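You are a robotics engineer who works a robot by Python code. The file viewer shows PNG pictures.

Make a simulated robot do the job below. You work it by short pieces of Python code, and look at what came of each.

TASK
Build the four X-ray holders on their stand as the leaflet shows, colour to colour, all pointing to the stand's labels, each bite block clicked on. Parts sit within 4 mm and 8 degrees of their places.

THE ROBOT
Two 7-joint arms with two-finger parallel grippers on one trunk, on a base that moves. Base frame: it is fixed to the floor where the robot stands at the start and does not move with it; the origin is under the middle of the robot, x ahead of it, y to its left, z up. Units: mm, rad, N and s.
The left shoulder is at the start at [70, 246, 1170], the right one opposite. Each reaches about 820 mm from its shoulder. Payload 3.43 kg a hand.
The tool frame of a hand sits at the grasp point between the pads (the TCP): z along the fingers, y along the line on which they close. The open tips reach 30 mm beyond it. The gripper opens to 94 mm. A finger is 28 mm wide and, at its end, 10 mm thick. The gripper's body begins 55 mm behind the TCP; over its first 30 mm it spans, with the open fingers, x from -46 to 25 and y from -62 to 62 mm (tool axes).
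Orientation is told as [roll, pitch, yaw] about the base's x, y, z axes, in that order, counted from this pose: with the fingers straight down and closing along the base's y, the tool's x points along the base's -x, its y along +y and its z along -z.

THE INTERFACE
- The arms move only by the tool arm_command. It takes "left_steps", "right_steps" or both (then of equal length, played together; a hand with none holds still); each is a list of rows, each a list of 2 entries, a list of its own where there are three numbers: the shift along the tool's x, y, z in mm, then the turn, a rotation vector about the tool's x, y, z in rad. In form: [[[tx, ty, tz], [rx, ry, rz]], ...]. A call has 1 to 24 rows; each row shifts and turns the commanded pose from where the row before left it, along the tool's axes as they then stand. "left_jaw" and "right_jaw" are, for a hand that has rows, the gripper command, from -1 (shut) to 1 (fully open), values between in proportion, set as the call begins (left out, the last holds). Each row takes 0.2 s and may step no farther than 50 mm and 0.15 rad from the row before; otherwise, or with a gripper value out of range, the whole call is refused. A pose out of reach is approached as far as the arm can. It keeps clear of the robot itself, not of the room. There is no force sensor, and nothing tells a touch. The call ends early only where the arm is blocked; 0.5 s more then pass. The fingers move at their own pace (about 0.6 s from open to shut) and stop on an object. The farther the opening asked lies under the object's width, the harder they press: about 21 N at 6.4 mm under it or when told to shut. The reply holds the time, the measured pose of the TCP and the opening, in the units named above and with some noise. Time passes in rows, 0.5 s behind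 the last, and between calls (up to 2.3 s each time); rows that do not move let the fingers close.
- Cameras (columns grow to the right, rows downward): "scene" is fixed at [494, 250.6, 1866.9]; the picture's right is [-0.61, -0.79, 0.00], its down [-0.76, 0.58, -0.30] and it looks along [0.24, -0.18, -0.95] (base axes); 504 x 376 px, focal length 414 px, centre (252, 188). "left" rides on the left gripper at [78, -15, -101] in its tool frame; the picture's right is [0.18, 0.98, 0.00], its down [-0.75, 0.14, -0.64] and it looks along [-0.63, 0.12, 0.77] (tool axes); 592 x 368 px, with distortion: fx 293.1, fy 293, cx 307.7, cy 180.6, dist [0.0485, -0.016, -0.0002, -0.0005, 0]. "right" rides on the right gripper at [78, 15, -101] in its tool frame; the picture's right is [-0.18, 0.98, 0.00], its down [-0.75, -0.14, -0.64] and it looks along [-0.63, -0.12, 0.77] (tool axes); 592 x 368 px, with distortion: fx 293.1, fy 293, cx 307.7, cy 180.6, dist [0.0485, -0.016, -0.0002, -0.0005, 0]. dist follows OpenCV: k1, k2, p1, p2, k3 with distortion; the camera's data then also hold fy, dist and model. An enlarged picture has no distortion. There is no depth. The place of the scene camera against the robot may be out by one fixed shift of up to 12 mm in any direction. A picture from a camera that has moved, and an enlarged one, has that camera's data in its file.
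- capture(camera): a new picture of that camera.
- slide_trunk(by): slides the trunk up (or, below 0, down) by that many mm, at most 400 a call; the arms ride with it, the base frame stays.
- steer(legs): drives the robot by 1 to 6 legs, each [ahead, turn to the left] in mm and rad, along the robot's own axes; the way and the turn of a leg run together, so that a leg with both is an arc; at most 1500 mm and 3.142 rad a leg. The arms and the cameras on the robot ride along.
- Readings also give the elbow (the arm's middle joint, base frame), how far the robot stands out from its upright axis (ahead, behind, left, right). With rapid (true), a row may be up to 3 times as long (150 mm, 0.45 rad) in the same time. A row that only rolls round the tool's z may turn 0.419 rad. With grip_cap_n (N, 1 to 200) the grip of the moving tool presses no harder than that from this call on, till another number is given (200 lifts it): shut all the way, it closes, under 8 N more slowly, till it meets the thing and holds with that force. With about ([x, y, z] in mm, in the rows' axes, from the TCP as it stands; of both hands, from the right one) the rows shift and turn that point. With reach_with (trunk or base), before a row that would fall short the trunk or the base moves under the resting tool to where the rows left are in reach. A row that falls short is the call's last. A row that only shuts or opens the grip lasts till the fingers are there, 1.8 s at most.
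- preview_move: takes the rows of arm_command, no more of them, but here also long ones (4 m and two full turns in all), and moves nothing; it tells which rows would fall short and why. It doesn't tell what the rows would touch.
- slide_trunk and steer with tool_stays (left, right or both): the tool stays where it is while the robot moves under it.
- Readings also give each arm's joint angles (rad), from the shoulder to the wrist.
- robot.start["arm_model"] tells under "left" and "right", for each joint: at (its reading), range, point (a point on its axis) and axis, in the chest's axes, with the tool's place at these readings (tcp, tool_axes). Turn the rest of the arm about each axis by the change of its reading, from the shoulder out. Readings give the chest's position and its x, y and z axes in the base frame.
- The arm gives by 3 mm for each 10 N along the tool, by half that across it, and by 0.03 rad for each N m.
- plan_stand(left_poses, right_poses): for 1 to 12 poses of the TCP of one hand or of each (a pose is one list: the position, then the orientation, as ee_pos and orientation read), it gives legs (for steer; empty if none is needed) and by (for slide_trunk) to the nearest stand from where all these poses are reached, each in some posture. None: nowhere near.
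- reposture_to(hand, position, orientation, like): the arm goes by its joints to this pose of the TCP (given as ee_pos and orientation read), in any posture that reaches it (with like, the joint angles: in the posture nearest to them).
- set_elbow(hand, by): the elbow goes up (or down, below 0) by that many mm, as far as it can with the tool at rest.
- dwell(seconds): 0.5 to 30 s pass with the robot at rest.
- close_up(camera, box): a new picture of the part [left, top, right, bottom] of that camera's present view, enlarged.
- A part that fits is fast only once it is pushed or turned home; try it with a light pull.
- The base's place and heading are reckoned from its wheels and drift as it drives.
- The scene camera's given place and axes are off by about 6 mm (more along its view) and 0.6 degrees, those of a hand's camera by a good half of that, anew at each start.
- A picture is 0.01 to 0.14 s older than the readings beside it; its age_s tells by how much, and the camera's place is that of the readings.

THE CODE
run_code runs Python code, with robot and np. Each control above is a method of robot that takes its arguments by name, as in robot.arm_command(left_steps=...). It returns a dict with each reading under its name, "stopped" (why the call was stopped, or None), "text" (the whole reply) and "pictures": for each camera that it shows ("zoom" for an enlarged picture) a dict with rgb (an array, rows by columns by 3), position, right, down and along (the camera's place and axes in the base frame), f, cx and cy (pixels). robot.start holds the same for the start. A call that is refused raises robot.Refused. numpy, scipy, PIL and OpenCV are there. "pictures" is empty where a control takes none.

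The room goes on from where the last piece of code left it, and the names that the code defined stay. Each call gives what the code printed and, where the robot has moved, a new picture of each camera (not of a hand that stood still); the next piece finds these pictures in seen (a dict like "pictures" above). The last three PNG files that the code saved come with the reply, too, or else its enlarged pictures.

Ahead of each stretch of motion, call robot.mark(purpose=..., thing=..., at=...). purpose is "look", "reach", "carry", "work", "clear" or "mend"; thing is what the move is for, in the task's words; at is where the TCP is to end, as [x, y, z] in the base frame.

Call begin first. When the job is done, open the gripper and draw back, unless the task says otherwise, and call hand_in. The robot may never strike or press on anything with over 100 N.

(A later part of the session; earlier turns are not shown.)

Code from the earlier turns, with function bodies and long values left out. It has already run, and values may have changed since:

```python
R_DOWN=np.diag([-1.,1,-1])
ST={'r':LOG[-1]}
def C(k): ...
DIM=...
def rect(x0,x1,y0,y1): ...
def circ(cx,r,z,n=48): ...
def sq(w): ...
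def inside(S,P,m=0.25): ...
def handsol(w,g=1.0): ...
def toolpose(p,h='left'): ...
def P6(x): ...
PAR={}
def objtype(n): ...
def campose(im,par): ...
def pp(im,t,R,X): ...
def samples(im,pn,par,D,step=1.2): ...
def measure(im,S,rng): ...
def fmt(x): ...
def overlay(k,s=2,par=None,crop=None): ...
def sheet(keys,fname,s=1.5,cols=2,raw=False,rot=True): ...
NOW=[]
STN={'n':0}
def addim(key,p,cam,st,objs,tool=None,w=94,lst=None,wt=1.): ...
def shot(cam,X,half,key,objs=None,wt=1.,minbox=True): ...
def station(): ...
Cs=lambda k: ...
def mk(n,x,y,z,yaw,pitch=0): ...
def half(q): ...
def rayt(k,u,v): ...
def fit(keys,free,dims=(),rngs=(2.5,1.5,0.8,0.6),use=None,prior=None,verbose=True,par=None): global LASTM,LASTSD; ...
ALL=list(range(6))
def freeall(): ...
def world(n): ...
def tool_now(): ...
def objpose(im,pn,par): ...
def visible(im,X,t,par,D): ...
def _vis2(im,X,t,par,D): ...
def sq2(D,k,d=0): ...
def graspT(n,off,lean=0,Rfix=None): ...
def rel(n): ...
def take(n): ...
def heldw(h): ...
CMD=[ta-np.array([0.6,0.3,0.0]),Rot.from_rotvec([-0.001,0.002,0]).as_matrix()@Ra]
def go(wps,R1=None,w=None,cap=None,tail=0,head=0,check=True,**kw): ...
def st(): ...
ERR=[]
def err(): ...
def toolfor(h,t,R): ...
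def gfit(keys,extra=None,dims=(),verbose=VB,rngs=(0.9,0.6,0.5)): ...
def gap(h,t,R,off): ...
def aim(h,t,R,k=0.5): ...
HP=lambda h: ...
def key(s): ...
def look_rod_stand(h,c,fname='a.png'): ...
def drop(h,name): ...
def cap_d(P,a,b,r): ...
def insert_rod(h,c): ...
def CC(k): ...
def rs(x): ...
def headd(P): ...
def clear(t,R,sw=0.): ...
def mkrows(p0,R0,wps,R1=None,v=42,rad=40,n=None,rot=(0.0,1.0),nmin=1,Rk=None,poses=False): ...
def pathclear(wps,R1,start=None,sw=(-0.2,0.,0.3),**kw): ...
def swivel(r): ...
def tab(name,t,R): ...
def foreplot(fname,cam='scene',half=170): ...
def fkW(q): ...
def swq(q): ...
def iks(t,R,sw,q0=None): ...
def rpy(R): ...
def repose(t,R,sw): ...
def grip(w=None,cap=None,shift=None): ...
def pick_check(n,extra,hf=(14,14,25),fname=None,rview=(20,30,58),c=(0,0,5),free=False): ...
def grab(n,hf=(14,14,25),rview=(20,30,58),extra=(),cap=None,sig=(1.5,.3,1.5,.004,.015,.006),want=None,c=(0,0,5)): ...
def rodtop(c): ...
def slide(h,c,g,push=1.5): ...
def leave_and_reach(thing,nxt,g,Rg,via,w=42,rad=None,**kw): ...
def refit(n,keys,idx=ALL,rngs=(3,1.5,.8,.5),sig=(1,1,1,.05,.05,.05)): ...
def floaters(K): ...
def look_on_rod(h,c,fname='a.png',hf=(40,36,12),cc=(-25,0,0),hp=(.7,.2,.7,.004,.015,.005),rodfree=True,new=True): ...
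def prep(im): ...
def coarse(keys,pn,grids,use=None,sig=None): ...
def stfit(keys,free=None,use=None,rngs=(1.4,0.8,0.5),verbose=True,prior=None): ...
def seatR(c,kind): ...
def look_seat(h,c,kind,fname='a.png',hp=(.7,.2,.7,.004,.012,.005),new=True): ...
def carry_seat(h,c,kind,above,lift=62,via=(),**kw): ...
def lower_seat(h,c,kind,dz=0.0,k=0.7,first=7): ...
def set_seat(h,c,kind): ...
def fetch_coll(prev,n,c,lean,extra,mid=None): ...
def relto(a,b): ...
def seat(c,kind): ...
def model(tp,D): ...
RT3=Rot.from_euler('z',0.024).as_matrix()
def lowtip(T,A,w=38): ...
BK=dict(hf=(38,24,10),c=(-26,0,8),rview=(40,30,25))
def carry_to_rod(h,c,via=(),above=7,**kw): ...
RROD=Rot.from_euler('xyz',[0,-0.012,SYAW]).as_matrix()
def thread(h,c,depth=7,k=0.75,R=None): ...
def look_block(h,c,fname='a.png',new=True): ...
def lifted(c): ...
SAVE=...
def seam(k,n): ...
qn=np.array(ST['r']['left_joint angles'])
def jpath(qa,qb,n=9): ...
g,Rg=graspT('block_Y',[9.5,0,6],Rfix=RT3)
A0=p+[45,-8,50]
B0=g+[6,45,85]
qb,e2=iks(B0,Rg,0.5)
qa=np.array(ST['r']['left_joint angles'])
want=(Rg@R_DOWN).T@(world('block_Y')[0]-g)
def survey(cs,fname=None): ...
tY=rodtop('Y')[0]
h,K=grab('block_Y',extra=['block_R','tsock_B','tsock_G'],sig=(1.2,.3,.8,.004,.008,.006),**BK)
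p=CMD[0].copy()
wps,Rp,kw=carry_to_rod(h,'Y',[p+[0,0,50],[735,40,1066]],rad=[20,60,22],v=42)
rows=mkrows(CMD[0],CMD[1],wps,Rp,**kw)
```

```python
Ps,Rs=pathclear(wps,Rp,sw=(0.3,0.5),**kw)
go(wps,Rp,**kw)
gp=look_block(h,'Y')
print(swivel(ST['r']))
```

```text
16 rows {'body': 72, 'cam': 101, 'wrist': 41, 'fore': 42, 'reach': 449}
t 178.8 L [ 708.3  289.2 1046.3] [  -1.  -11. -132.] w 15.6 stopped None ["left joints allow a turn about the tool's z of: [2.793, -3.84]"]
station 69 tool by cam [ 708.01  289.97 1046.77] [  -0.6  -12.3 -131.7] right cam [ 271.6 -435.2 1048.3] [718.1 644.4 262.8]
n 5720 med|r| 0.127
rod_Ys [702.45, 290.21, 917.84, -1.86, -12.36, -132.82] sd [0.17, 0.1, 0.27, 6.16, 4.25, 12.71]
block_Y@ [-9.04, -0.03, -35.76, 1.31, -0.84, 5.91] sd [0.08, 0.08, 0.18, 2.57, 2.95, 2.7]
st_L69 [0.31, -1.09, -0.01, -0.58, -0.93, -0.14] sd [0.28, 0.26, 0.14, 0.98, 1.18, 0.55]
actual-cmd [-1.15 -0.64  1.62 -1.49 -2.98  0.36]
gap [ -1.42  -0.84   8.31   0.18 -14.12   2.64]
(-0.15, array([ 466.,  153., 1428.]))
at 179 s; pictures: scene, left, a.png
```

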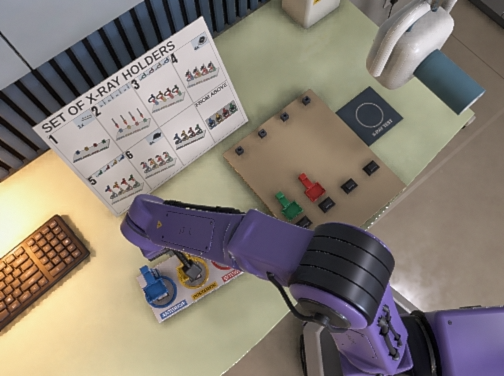

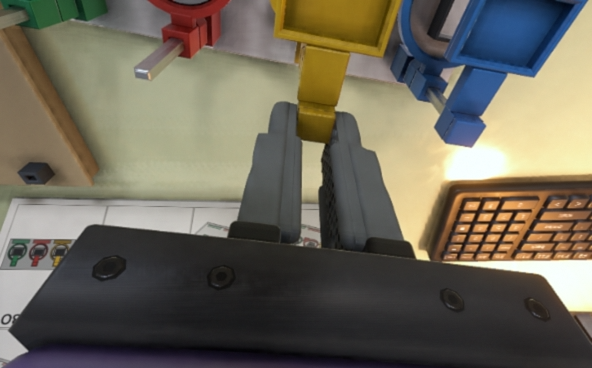

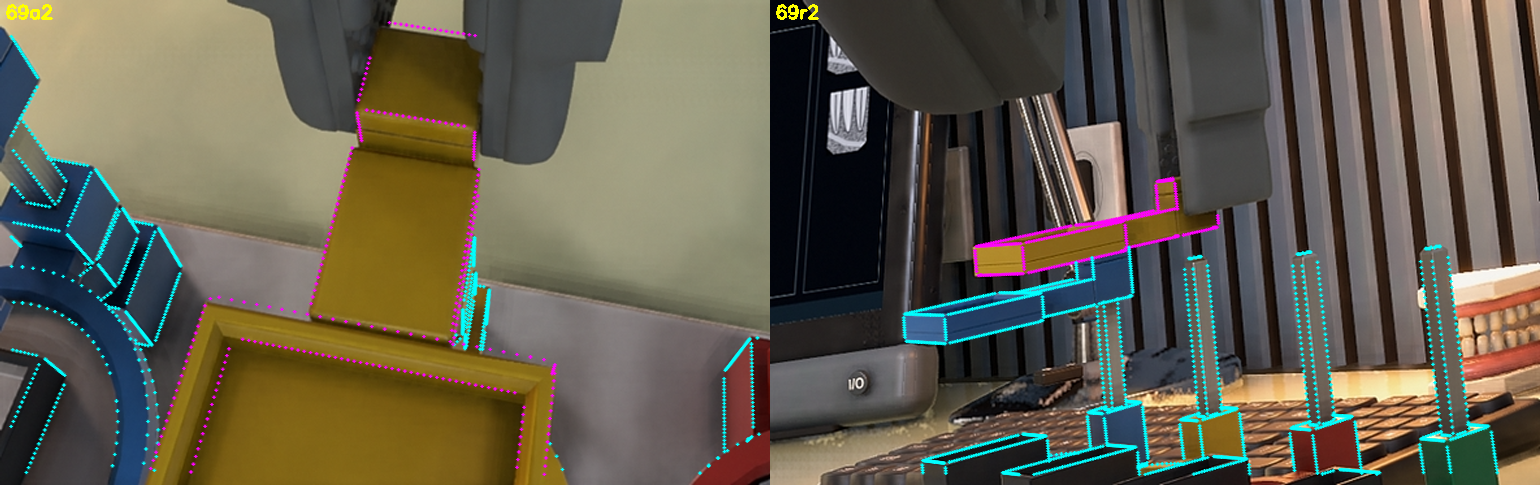

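```python
thread(h,'Y',depth=6,k=0.7,R=RROD)
gp=look_block(h,'Y')
```

```text
t 180.0 L [ 708.3  291.1 1035.3] [  -1.  -12. -132.] w 15.6 stopped None ["left joints allow a turn about the tool's z of: [2.793, -3.84]"]
station 70 tool by cam [ 710.21  289.22 1036.06] [  -0.5  -13.4 -129.8] right cam [ 270.7 -436.6 1048.2] [717.8 644.3 264.1]
n 5814 med|r| 0.128
rod_Ys [702.47, 290.17, 917.52, -2.26, -9.22, -124.27] sd [0.18, 0.1, 1.21, 6.18, 4.35, 11.97]
block_Y@ [-9.1, -0.11, -35.46, 1.01, -2.06, 6.42] sd [0.08, 0.08, 0.18, 2.62, 3.14, 2.54]
st_L70 [0.03, 0.6, -0.27, 0.58, -0.8, -1.41] sd [0.27, 0.25, 0.14, 0.97, 1.2, 0.53]
actual-cmd [-0.54 -0.06  4.48 -1.33 -5.05  3.52]
gap [  0.04   0.33  -2.05   1.09 -16.19   3.78]
at 180 s; pictures: scene, left, a.png
```

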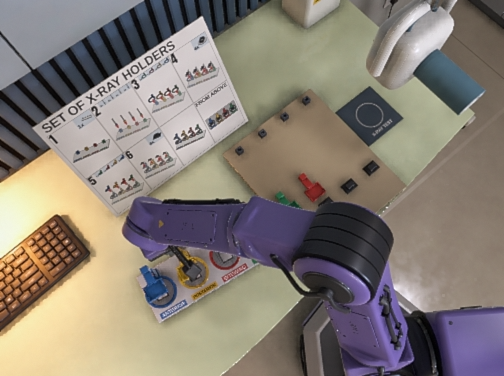

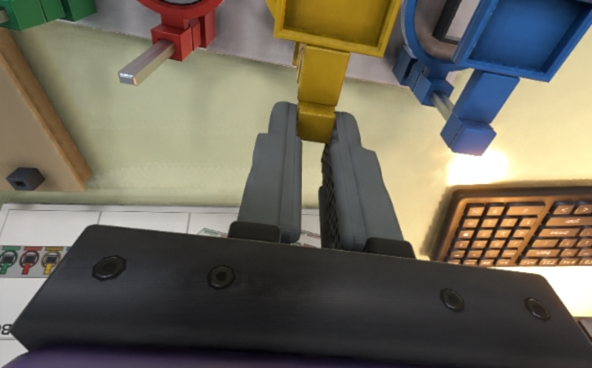

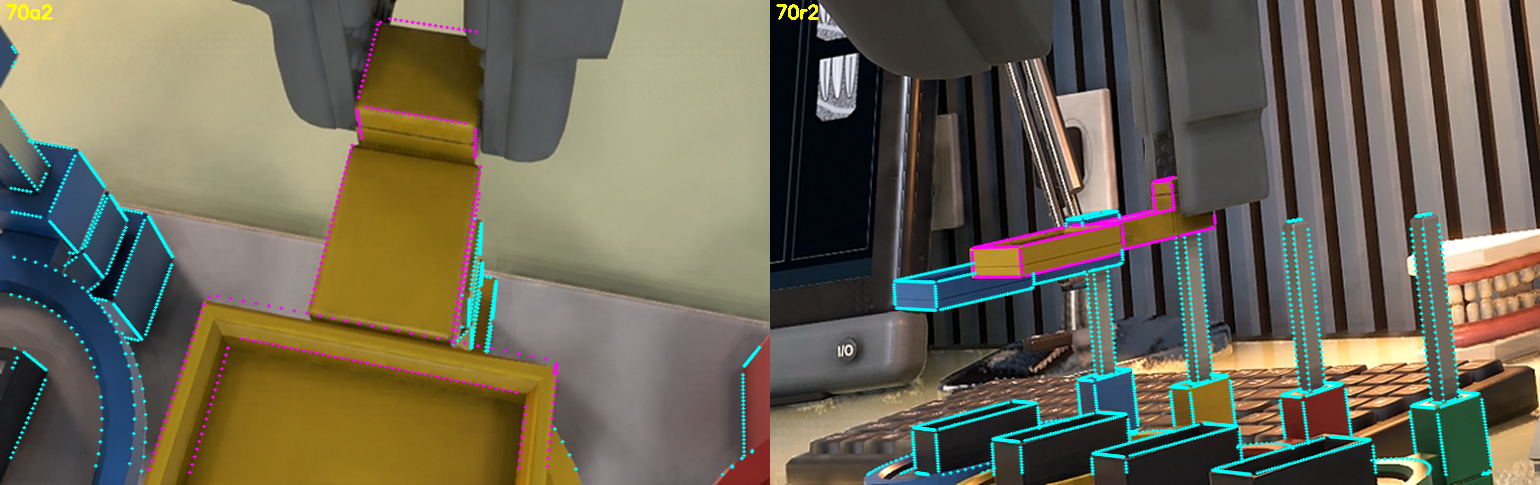

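```python
print(DIM)
for n,e in ERR[-14:]: print(n,fmt(e))
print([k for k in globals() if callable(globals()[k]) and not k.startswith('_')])
sheet([key('r2'),key('a3')],'a.png',s=1.5)
```

```text
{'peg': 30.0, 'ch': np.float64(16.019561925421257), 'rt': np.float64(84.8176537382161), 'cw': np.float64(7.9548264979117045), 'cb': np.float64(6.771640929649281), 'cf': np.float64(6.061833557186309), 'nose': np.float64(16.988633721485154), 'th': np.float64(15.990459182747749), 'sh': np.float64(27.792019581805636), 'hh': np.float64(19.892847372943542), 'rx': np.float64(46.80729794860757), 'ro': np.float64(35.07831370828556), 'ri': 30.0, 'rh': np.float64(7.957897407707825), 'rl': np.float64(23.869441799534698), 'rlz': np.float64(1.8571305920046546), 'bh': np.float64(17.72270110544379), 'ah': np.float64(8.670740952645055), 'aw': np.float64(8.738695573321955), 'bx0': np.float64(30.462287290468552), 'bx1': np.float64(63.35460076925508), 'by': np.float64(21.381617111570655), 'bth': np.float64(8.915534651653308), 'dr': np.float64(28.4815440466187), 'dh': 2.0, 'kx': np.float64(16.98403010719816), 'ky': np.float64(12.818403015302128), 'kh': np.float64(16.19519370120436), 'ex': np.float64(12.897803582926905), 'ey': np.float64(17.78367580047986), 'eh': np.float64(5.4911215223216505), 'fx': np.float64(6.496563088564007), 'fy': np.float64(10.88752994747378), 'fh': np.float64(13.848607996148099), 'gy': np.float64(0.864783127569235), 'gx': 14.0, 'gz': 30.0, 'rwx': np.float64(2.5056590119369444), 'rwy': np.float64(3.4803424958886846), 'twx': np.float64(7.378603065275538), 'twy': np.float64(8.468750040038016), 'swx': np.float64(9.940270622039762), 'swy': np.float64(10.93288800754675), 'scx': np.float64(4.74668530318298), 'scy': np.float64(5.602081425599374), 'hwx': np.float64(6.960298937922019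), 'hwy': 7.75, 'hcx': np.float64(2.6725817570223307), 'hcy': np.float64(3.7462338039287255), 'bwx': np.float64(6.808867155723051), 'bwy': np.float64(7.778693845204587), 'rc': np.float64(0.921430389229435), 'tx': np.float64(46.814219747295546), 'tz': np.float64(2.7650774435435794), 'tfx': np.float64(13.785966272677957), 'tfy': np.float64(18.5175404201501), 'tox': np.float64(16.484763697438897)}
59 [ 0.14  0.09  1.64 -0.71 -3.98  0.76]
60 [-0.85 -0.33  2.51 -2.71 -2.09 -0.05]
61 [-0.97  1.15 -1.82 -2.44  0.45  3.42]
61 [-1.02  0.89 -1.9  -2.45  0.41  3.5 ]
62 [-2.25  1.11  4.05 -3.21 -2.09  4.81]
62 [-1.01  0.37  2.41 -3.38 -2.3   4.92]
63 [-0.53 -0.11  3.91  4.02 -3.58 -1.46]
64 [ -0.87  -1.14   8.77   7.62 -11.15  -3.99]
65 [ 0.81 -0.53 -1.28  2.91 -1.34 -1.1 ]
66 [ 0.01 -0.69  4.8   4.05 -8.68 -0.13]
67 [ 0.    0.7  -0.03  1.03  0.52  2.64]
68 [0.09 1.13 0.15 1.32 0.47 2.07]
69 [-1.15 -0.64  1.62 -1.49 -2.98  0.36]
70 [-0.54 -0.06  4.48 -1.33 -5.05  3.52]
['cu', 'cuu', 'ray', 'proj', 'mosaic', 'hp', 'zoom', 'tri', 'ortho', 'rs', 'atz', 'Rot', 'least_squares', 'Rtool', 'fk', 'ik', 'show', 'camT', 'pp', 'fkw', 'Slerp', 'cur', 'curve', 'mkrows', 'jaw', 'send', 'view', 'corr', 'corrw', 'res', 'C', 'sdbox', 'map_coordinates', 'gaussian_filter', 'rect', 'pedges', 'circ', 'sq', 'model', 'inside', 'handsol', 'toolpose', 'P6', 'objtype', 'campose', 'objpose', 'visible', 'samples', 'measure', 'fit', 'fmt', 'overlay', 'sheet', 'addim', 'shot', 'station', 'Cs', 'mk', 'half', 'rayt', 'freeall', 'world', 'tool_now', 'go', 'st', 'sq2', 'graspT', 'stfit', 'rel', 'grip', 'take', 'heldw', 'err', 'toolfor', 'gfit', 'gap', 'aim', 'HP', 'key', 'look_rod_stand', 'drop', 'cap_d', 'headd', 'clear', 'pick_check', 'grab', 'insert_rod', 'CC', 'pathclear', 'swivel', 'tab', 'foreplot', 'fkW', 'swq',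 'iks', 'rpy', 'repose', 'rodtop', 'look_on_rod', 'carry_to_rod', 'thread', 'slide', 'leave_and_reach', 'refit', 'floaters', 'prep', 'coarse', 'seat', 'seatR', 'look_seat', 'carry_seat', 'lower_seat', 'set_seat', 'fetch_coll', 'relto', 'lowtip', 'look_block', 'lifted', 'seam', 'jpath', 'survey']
at 180 s; pictures: a.png
```

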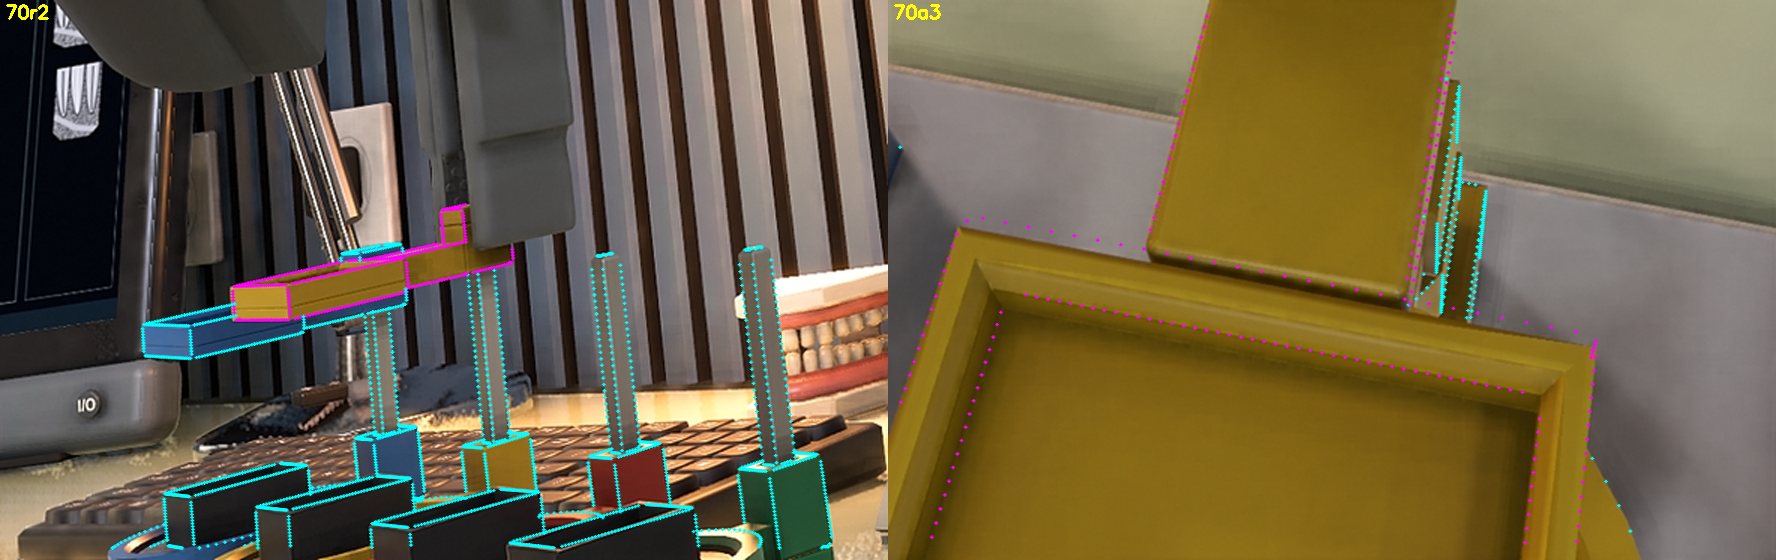

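```python
ax=RROD@[0,0,1.]
robot.mark(purpose='work',thing='yellow bite block',at=(CMD[0]-15*ax).tolist())
go([CMD[0]-7*ax],n=3)
gp=look_block(h,'Y')
```

```text
t 181.0 L [ 709.8  289.1 1026.2] [  -1.  -12. -132.] w 15.6 stopped None ["left joints allow a turn about the tool's z of: [2.793, -3.84]"]
station 71 tool by cam [ 710.38  289.11 1026.47] [   0.4  -10.9 -131.4] right cam [ 271.  -436.3 1048.3] [717.9 644.3 263.8]
n 6088 med|r| 0.122
rod_Ys [702.44, 290.02, 917.12, -0.47, -10.34, -117.98] sd [0.18, 0.1, 1.23, 6.2, 4.64, 12.4]
block_Y@ [-9.08, -0.06, -35.49, 1.71, -3.15, 6.98] sd [0.08, 0.08, 0.17, 2.59, 3.08, 2.54]
st_L71 [0.6, -0.16, -0.12, -0.66, -1.25, 0.28] sd [0.26, 0.24, 0.14, 0.95, 1.2, 0.53]
actual-cmd [ 0.15 -0.91  2.07 -1.36 -3.1   3.62]
gap [  0.96  -0.06 -11.08   1.51 -15.36   4.44]
at 181 s; pictures: scene, left, a.png
```

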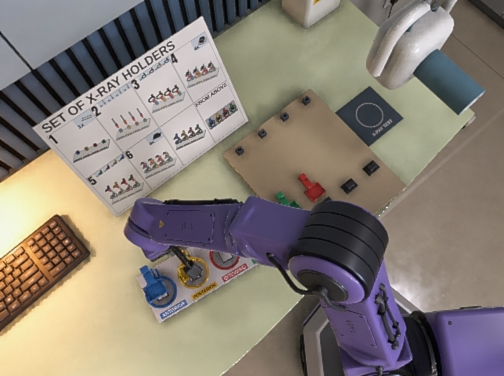

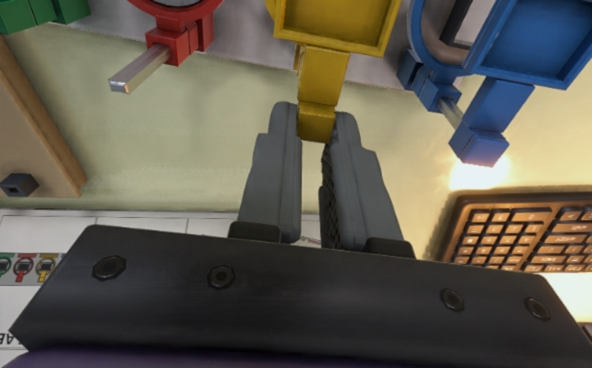

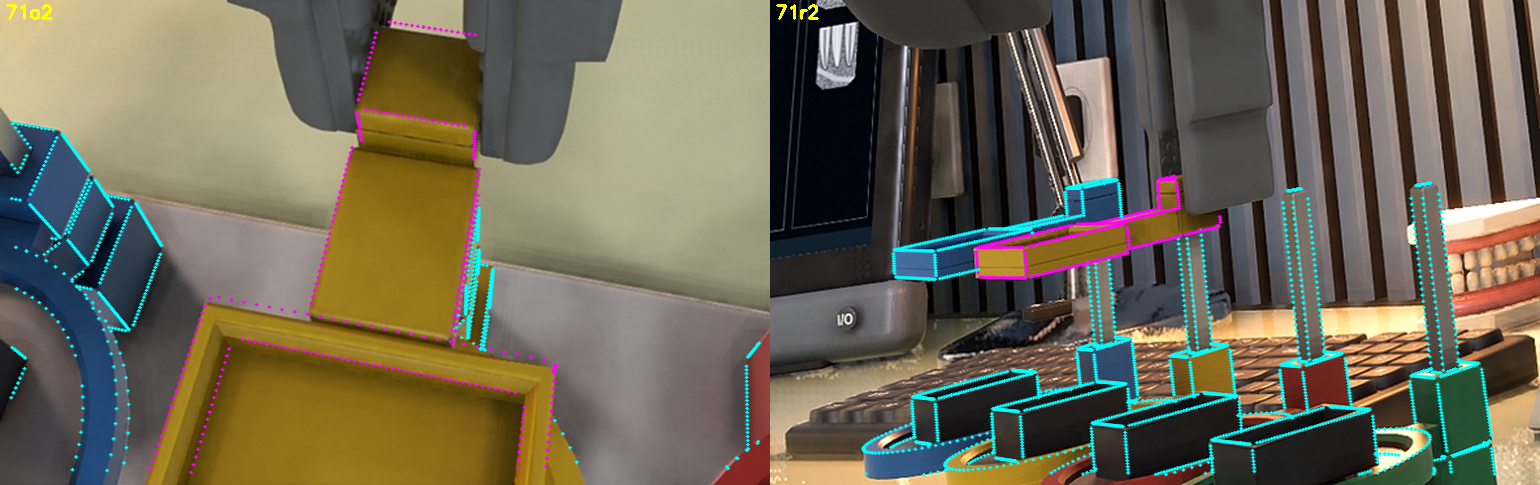

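```python
PAR['rod_Ys'][2]=917.75
go([CMD[0]-8.3*ax],n=3)
gp=look_block(h,'Y')
PAR['rod_Ys'][2]=917.75
print(heldw(h)[0][2]-world('ssock_Y')[0][2], world('ssock_Y')[0], relto('block_Bs','ssock_B'), world('block_Bs')[0])
```

```text
t 181.8 L [ 709.6  289.9 1025.5] [   1.  -12. -132.] w 15.6 stopped None ["left joints allow a turn about the tool's z of: [2.793, -3.84]"]
station 72 tool by cam [ 709.32  288.98 1025.17] [   2.1  -13.1 -131.2] right cam [ 268.8 -435.3 1048. ] [717.6 644.3 264.6]
n 6125 med|r| 0.118
rod_Ys [702.42, 290.01, 917.06, 0.11, -14.16, -116.26] sd [0.18, 0.1, 1.22, 6.11, 4.71, 12.19]
block_Y@ [-9.11, -0.03, -35.43, 2.99, -1.51, 7.42] sd [0.08, 0.08, 0.17, 2.63, 3.19, 2.54]
st_L72 [1.05, -0.21, -0.04, 0.74, -0.88, -1.17] sd [0.25, 0.23, 0.14, 0.94, 1.19, 0.52]
actual-cmd [-0.59 -1.05  9.13  1.48 -5.14  2.44]
gap [  0.71  -0.09 -12.21   5.87 -15.38   3.66]
74.10339235347658 [702.47 290.23 915.55] [-1.11 -0.93 74.25  0.01 -0.01  0.  ] [711.6  369.65 989.8 ]
at 182 s; pictures: scene, a.png
```

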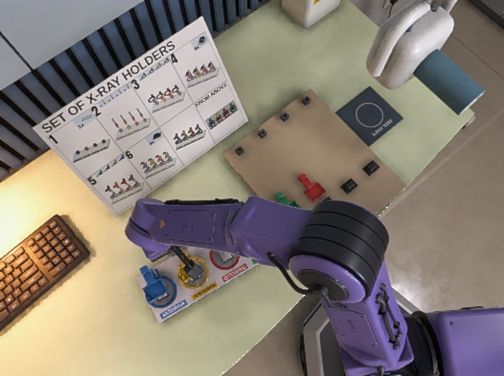

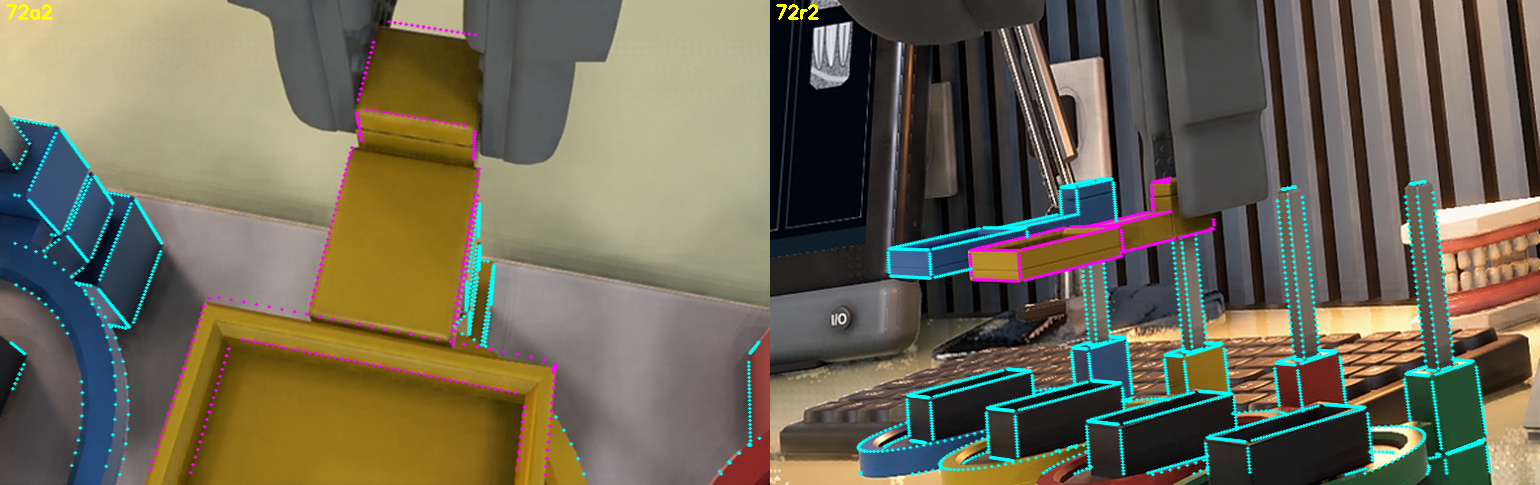

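```python
SAVE.update({n:PAR[n].copy() for n in('ring_Ys','coll_Ys','rod_Ys')})
z0=heldw(h)[0][2]
go([CMD[0]+13*ax],n=3)
st(); p=heldw(h)[0]
K=[shot('right',np.r_[p[:2]+[-15,0],955],[35,30,68],key('r'),wt=.6),shot('right',p+[-12,0,0],[25,20,22],key('r2'),wt=.8)]
stfit([key('r')],use=[o_ for o_ in NOW if o_!=h and not o_.endswith('Ys')],verbose=False)
print('block rose',heldw(h)[0][2]-z0); lifted('Y'); err()
sheet([key('r')],'a.png',s=1.5)
```

```text
t 182.8 L [ 710.2  288.8 1029.2] [   0.   -5. -132.] w 15.6 stopped None ["left joints allow a turn about the tool's z of: [2.793, -3.84]"]
station 73 tool by cam [ 710.65  289.96 1029.41] [   1.5   -7.4 -132.8] right cam [ 271.8 -435.  1049.6] [717.7 645.1 262.1]
block rose 4.2579062232791784
ring, collimator lifted by [np.float64(3.5), np.float64(3.75)]
actual-cmd [-0.25  0.14  0.33  0.92  1.49  1.94]
at 183 s; pictures: scene, left, a.png
```

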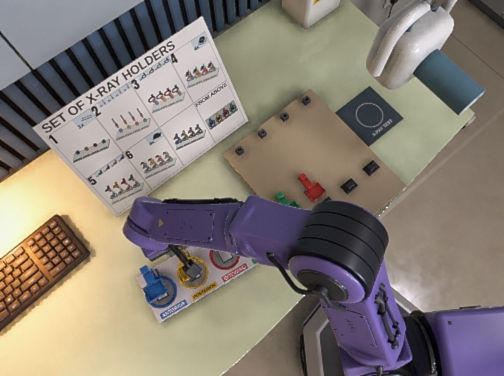

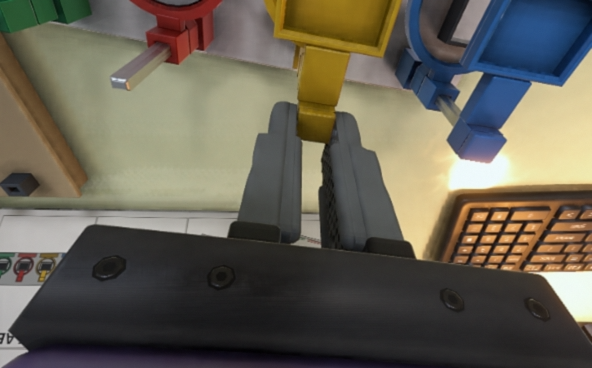

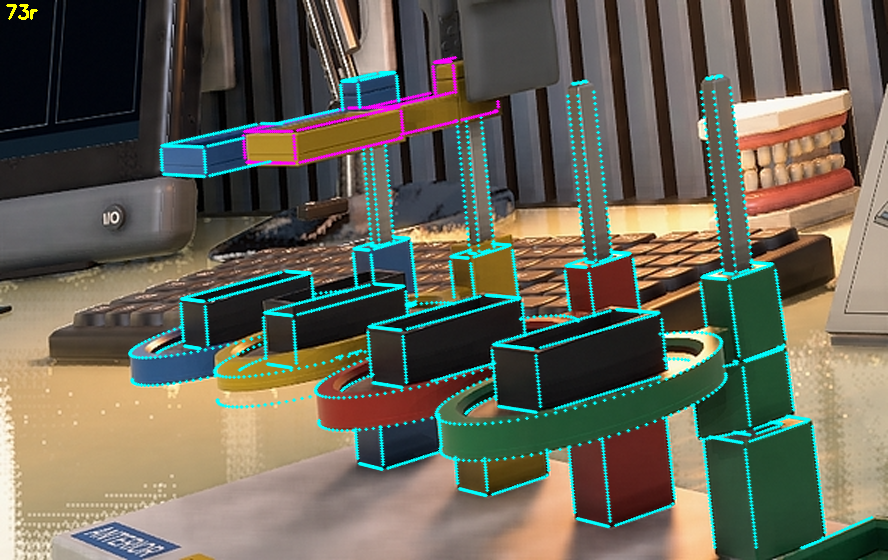

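```python
go([CMD[0]-9*ax],n=3)
gp=look_block(h,'Y'); PAR['rod_Ys'][2]=917.75
print(heldw(h)[0][2]-world('ssock_Y')[0][2]); lifted('Y')
g,Rg=graspT('block_R',[9.5,0,6],Rfix=RT3); want=np.array([-9.5,0,-36.])
p=CMD[0].copy(); via=[p+[4,0,45],[735,70,1062],g+[0,0,50]]
kw=dict(rad=[22,60,25],rot=(0.15,0.8),v=40)
rows=mkrows(CMD[0],CMD[1],via+[g],Rg,**kw); print(g,len(rows),robot.preview_move(left_steps=rows)['text'])
Ps,Rs=pathclear(via+[g],Rg,sw=(0.,0.3,0.5),**kw); print(np.round(Ps))
```

```text
t 183.7 L [ 710.5  290.4 1024.3] [   0.  -13. -132.] w 15.6 stopped None ["left joints allow a turn about the tool's z of: [2.793, -3.84]"]
station 74 tool by cam [ 711.32  289.38 1025.28] [   2.7  -13.  -131.8] right cam [ 269.2 -436.6 1049.1] [717.4 644.7 263.9]
n 6118 med|r| 0.125
rod_Ys [702.46, 290.18, 917.61, -1.05, -13.33, -114.78] sd [0.18, 0.1, 1.23, 6.07, 4.8, 11.91]
block_Y@ [-9.12, -0.03, -35.41, 3.18, 0.81, 7.29] sd [0.08, 0.08, 0.17, 2.6, 3.08, 2.58]
st_L74 [-0.6, -0.27, 0.0, -0.11, -0.26, -0.2] sd [0.25, 0.23, 0.14, 0.94, 1.19, 0.52]
actual-cmd [-0.26 -0.71  5.22  1.22 -4.5   2.75]
gap [  0.83   0.01 -12.65   5.71 -12.47   3.85]
74.21547396776236
ring, collimator lifted by [np.float64(0.25), np.float64(0.25)]
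[692.51 -49.26 936.65] 15 every row is in reach
15 rows {'body': 127, 'cam': 163, 'wrist': 116, 'fore': 116, 'reach': 415}
[[ 711.  290. 1020.]
 [ 711.  290. 1025.]
 [ 713.  290. 1041.]
 [ 716.  279. 1063.]
 [ 719.  243. 1064.]
 [ 723.  203. 1064.]
 [ 726.  164. 1063.]
 [ 730.  124. 1063.]
 [ 730.   85. 1058.]
 [ 725.   48. 1045.]
 [ 715.   14. 1027.]
 [ 704.  -18. 1006.]
 [ 694.  -44.  983.]
 [ 693.  -49.  958.]
 [ 693.  -49.  942.]
 [ 693.  -49.  937.]]
at 184 s; pictures: scene, left, a.png
```

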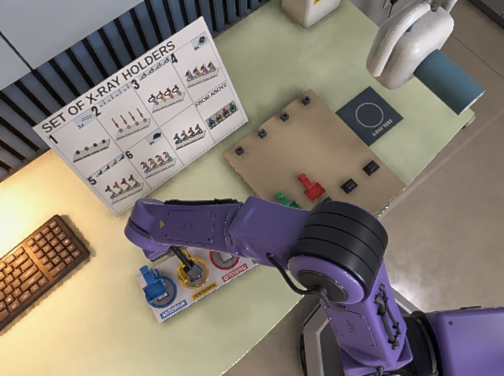

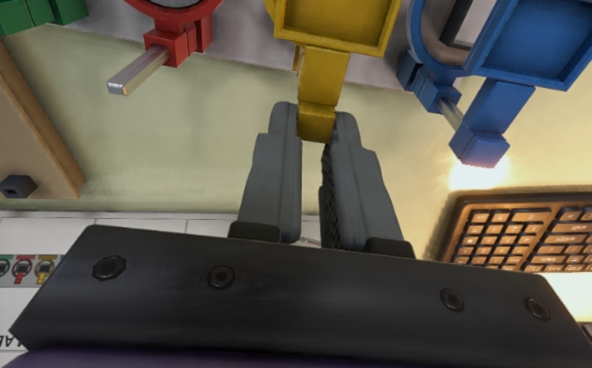

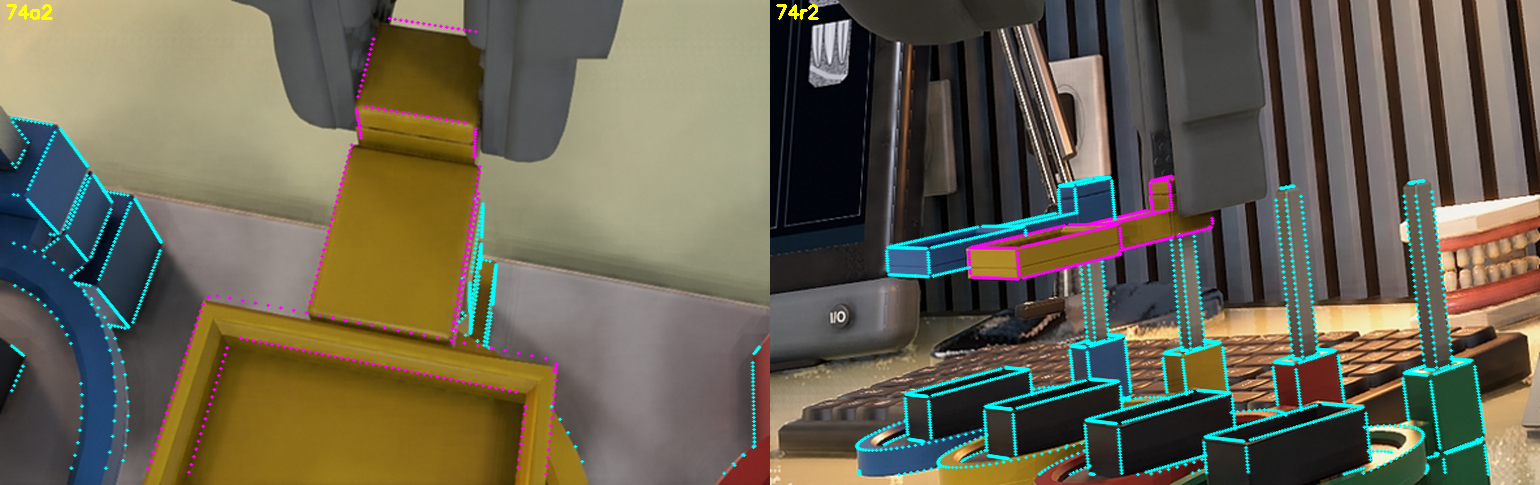

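```python
drop(h,'block_Ys')
leave_and_reach('yellow bite block','red bite block',g,Rg,via,w=38,**kw)
d,K=pick_check('block_R',['block_G','tsock_B','tsock_G'],fname='a.png',**BK); print(swivel(ST['r']))
```

```text
placed block_Ys [ 702.17  290.3   989.77    5.71  -12.47 -124.75]
t 184.7 L [ 711.2  289.7 1021. ] [   0.  -13. -132.] w 38.3 stopped None ["left joints allow a turn about the tool's z of: [2.793, -3.84]"]
t 188.1 L [691.  -48.1 936.1] [ 0. -1. 26.] w 38.3 stopped None ["left joints allow a turn about the tool's z of: [4.712, -0.698]"]
station 75 tool by cam [692.51 -47.75 935.82] [-0.4 -0.3 26.5] right cam [ 271.  -435.1 1048.3] [718.8 644.2 261.5]
actual-cmd [ 0.91  1.01  0.27 -0.37 -0.81  3.16]
part in hand frame [-10.46  -0.94 -36.27   0.39   0.8    0.52]
(-0.29, array([ 473.,  -10., 1377.]))
at 188 s; pictures: scene, left, a.png
```

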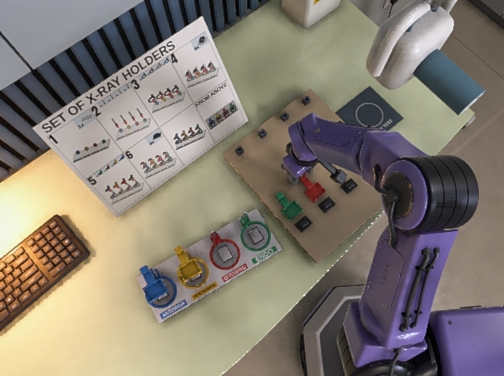

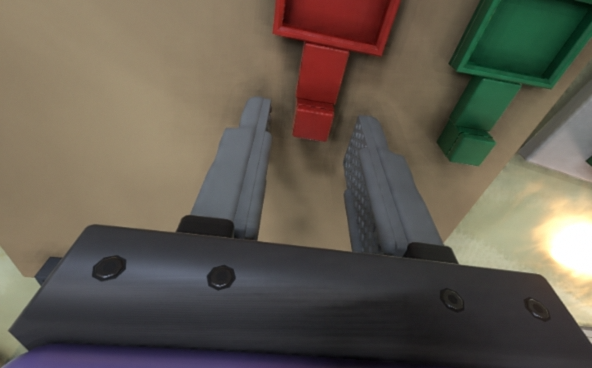

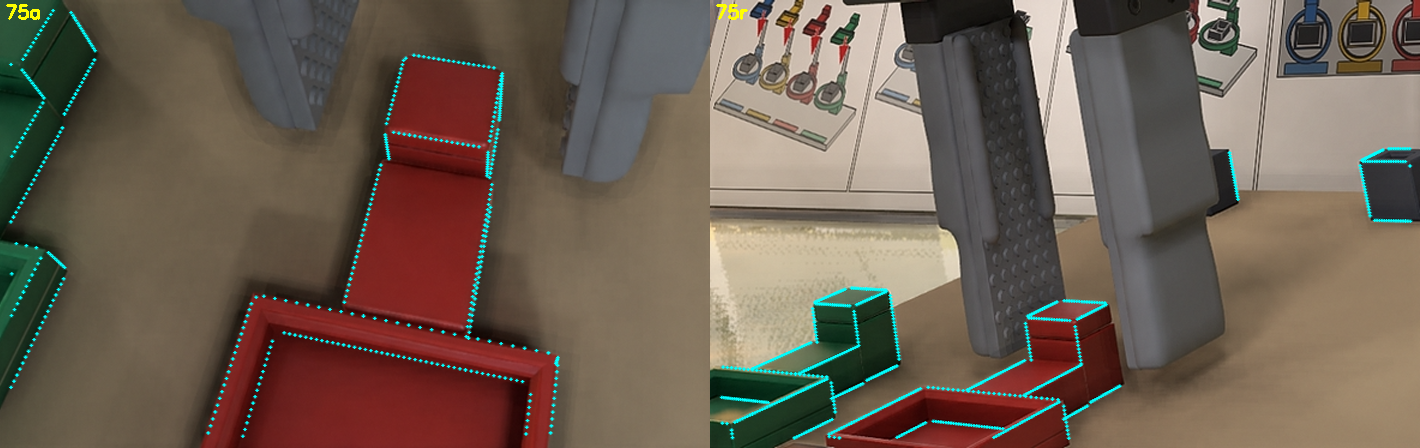

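```python
robot.mark(purpose='carry',thing='red bite block',at=(rodtop('R')[0]+[9,0,23]).tolist())
h,K=grab('block_R',extra=['block_G','tsock_B','tsock_G'],sig=(1.2,.3,.8,.004,.008,.006),want=[-8.4,0,-36],**BK)
print(ST['r']['left_width'])
sheet([K[0],K[-1]],'a.png',s=1.2)
p=CMD[0].copy()
wps,Rp,kw=carry_to_rod(h,'R',[p+[0,0,55],[718,55,1066]],rad=[22,50,22],v=40)
rows=mkrows(CMD[0],CMD[1],wps,Rp,**kw)
print(len(rows)); print(robot.preview_move(left_steps=rows)['text'])
Ps,Rs=pathclear(wps,Rp,**kw); print(np.round(Ps))
```

```text
t 188.7 L [691.1 -48.7 936.3] [ 0. -1. 26.] w 15.3 stopped None ["left joints allow a turn about the tool's z of: [4.712, -0.698]"]
station 76 tool by cam [692.89 -48.78 936.67] [ 1.7 -0.6 28.5] right cam [ 270.9 -435.  1048.3] [718.6 644.4 261.4]
n 886 med|r| 0.093
block_R@ [-9.43, -0.09, -35.87, -0.91, -1.98, 3.18] sd [0.12, 0.12, 0.31, 3.48, 4.98, 3.68]
actual-cmd [ 0.93  1.54  0.08  1.68 -0.35  4.76]
15.3
12
every row is in reach
12 rows {'body': 122, 'cam': 162, 'wrist': 115, 'fore': 115, 'reach': 407}
[[ 691.  -50.  937.]
 [ 691.  -50.  943.]
 [ 691.  -50.  962.]
 [ 693.  -43.  993.]
 [ 700.  -14. 1017.]
 [ 708.   16. 1039.]
 [ 713.   50. 1056.]
 [ 714.   87. 1065.]
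 [ 710.  126. 1066.]
 [ 705.  164. 1066.]
 [ 702.  196. 1065.]
 [ 700.  208. 1052.]
 [ 700.  209. 1045.]]
at 189 s; pictures: scene, left, a.png
```

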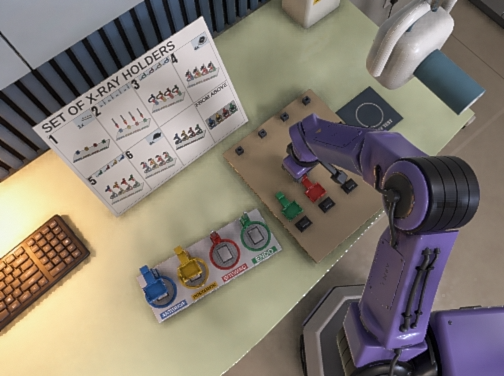

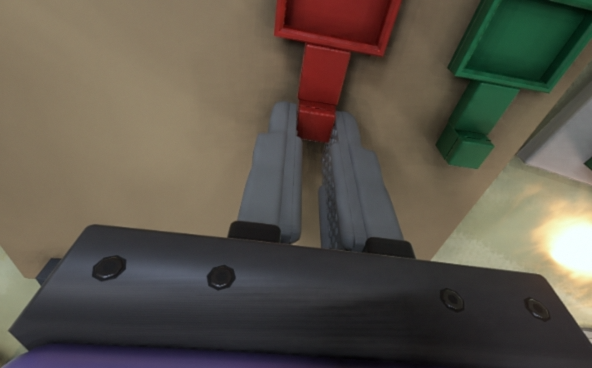

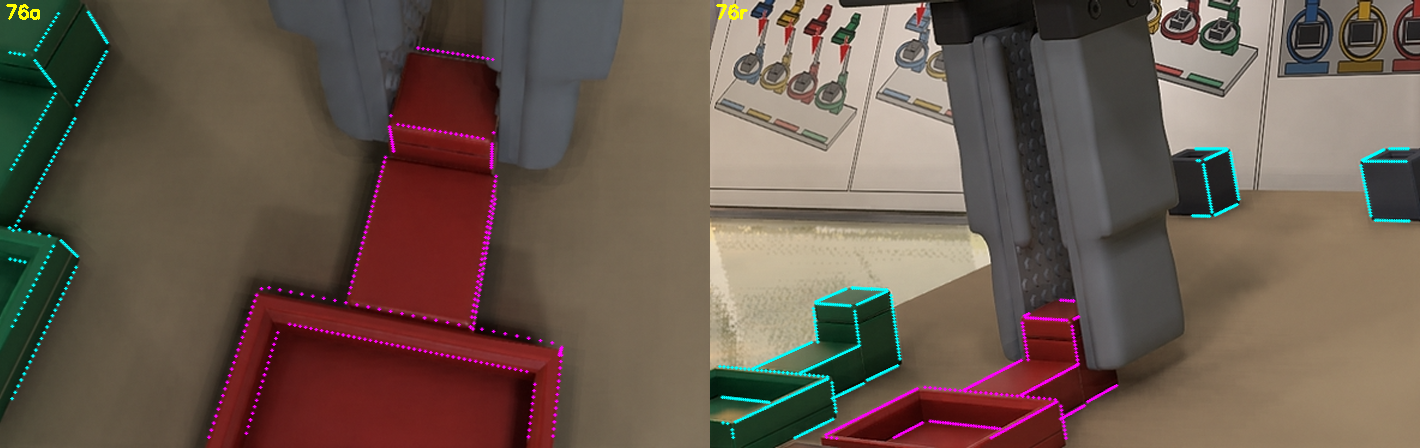

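```python
go(wps,Rp,**kw)
gp=look_block(h,'R')
print(swivel(ST['r']))
```

```text
t 191.7 L [ 699.9  208.8 1045.5] [   3.   -8. -132.] w 15.3 stopped None ["left joints allow a turn about the tool's z of: [2.967, -3.665]"]
station 77 tool by cam [ 699.25  210.65 1044.73] [   2.3  -11.2 -134.6] right cam [ 270.8 -435.1 1048.2] [718.7 644.3 261.5]
n 6090 med|r| 0.129
rod_Rs [692.03, 209.94, 917.99, 2.47, -12.84, -139.41] sd [0.17, 0.11, 0.27, 6.4, 4.54, 13.54]
block_R@ [-9.39, -0.15, -35.89, 1.41, -4.7, 3.93] sd [0.07, 0.08, 0.19, 2.74, 3.1, 2.69]
st_L77 [0.83, -0.89, 0.37, -0.22, -1.21, 0.63] sd [0.26, 0.25, 0.15, 0.95, 1.14, 0.63]
actual-cmd [ 0.19  0.9  -0.22  1.92 -2.7  -2.18]
gap [  0.28   1.06   6.39   3.66 -17.15  -1.47]
(-0.29, array([ 453.,   88., 1431.]))
at 192 s; pictures: scene, left, a.png
```

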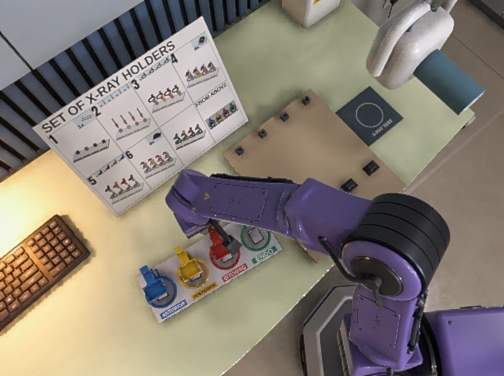

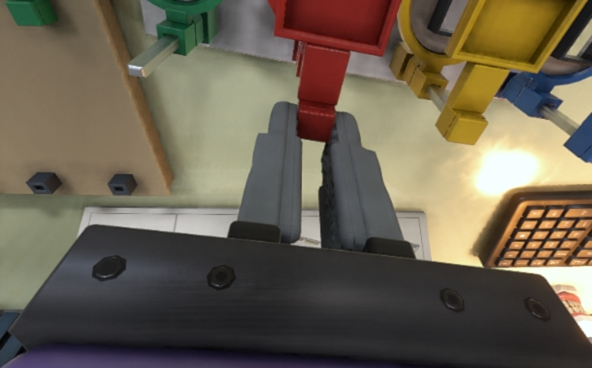

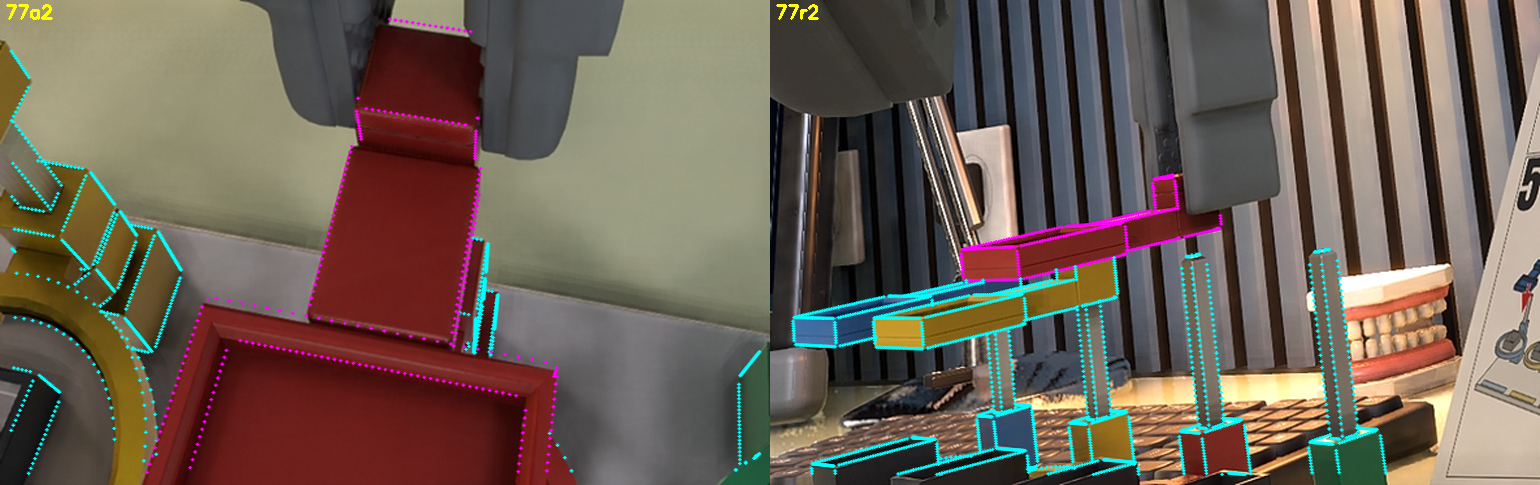

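```python
thread(h,'R',depth=8,k=0.75,R=RROD)
z=PAR['rod_Rs'][2]; gp=look_block(h,'R'); PAR['rod_Rs'][2]=917.85
print(heldw(h)[0][2]-world('ssock_R')[0][2])
```

```text
t 192.9 L [ 698.9  208.  1031.7] [   3.   -8. -132.] w 15.3 stopped None ["left joints allow a turn about the tool's z of: [2.967, -3.665]"]
station 78 tool by cam [ 701.06  209.28 1030.56] [   1.4  -10.5 -131.9] right cam [ 271.  -434.9 1048.3] [718.7 644.3 261.3]
n 6425 med|r| 0.128
rod_Rs [692.05, 209.8, 917.34, 3.87, -11.69, -135.97] sd [0.18, 0.1, 1.51, 6.32, 4.66, 12.48]
block_R@ [-9.39, -0.07, -35.84, 2.26, -5.52, 4.08] sd [0.07, 0.08, 0.17, 2.81, 3.11, 2.74]
st_L78 [-0.62, -1.35, 1.24, 0.06, -0.85, -1.11] sd [0.25, 0.23, 0.14, 0.89, 1.15, 0.54]
actual-cmd [ 0.59 -0.29  0.94  2.47 -6.23 -2.09]
gap [  0.67  -0.5   -6.22   3.82 -16.86  -0.33]
80.3743727625365
at 193 s; pictures: scene, left, a.png
```

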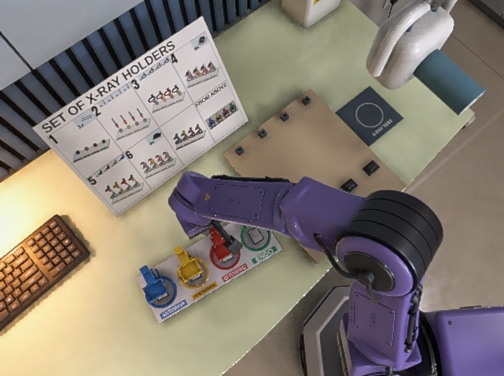

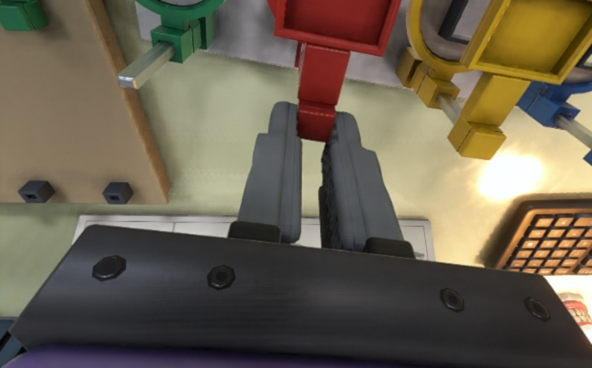

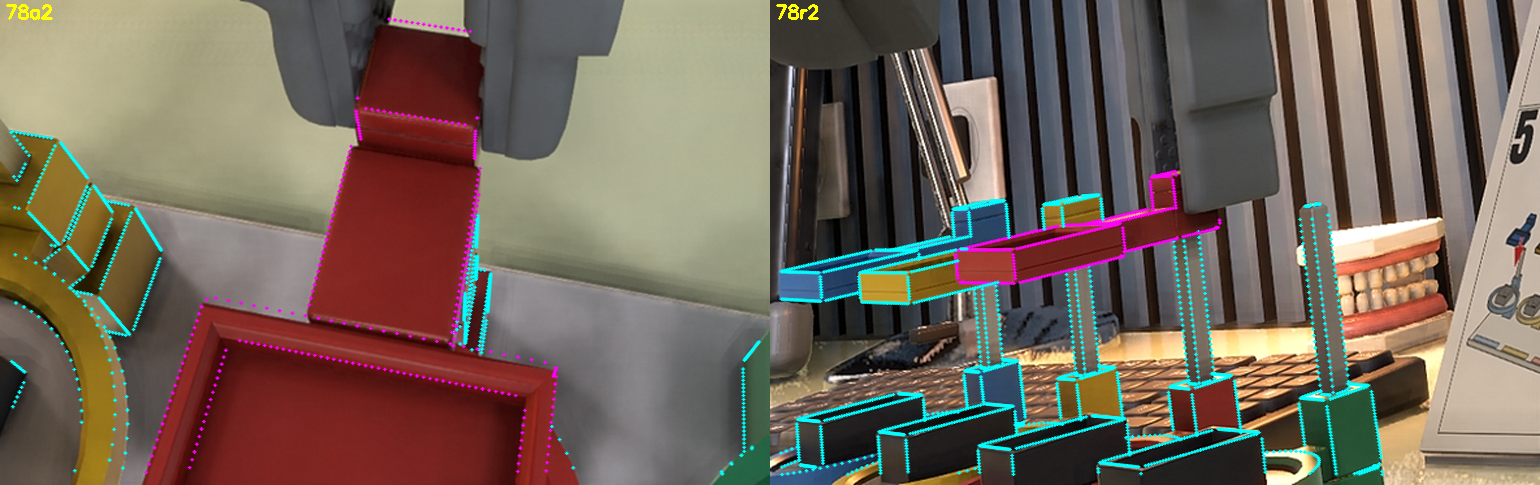

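```python
robot.mark(purpose='work',thing='red bite block',at=(CMD[0]-6*ax).tolist())
go([CMD[0]-14.2*ax],n=4)
gp=look_block(h,'R'); PAR['rod_Rs'][2]=917.85
print(heldw(h)[0][2]-world('ssock_R')[0][2])
```

```text
t 194.0 L [ 700.4  208.1 1025.3] [   5.  -10. -135.] w 15.4 stopped None ["left joints allow a turn about the tool's z of: [2.967, -3.665]"]
station 79 tool by cam [ 700.31  208.   1024.58] [   3.4   -6.7 -133.7] right cam [ 269.6 -435.2 1048.5] [717.4 644.3 265. ]
n 6783 med|r| 0.13
rod_Rs [692.04, 209.75, 916.76, 6.41, -10.85, -131.49] sd [0.18, 0.1, 1.23, 6.16, 4.87, 12.05]
block_R@ [-9.35, -0.02, -35.83, 4.13, -9.16, 3.69] sd [0.08, 0.08, 0.18, 2.88, 3.17, 2.69]
st_L79 [0.28, -0.22, 0.73, 0.99, -2.12, -0.49] sd [0.25, 0.23, 0.14, 0.96, 1.16, 0.53]
actual-cmd [ 0.69 -0.29  8.76  5.91 -3.99 -3.23]
gap [  0.82  -0.04 -12.     8.81 -17.83  -1.91]
74.02399129021205
at 194 s; pictures: scene, left, a.png
```

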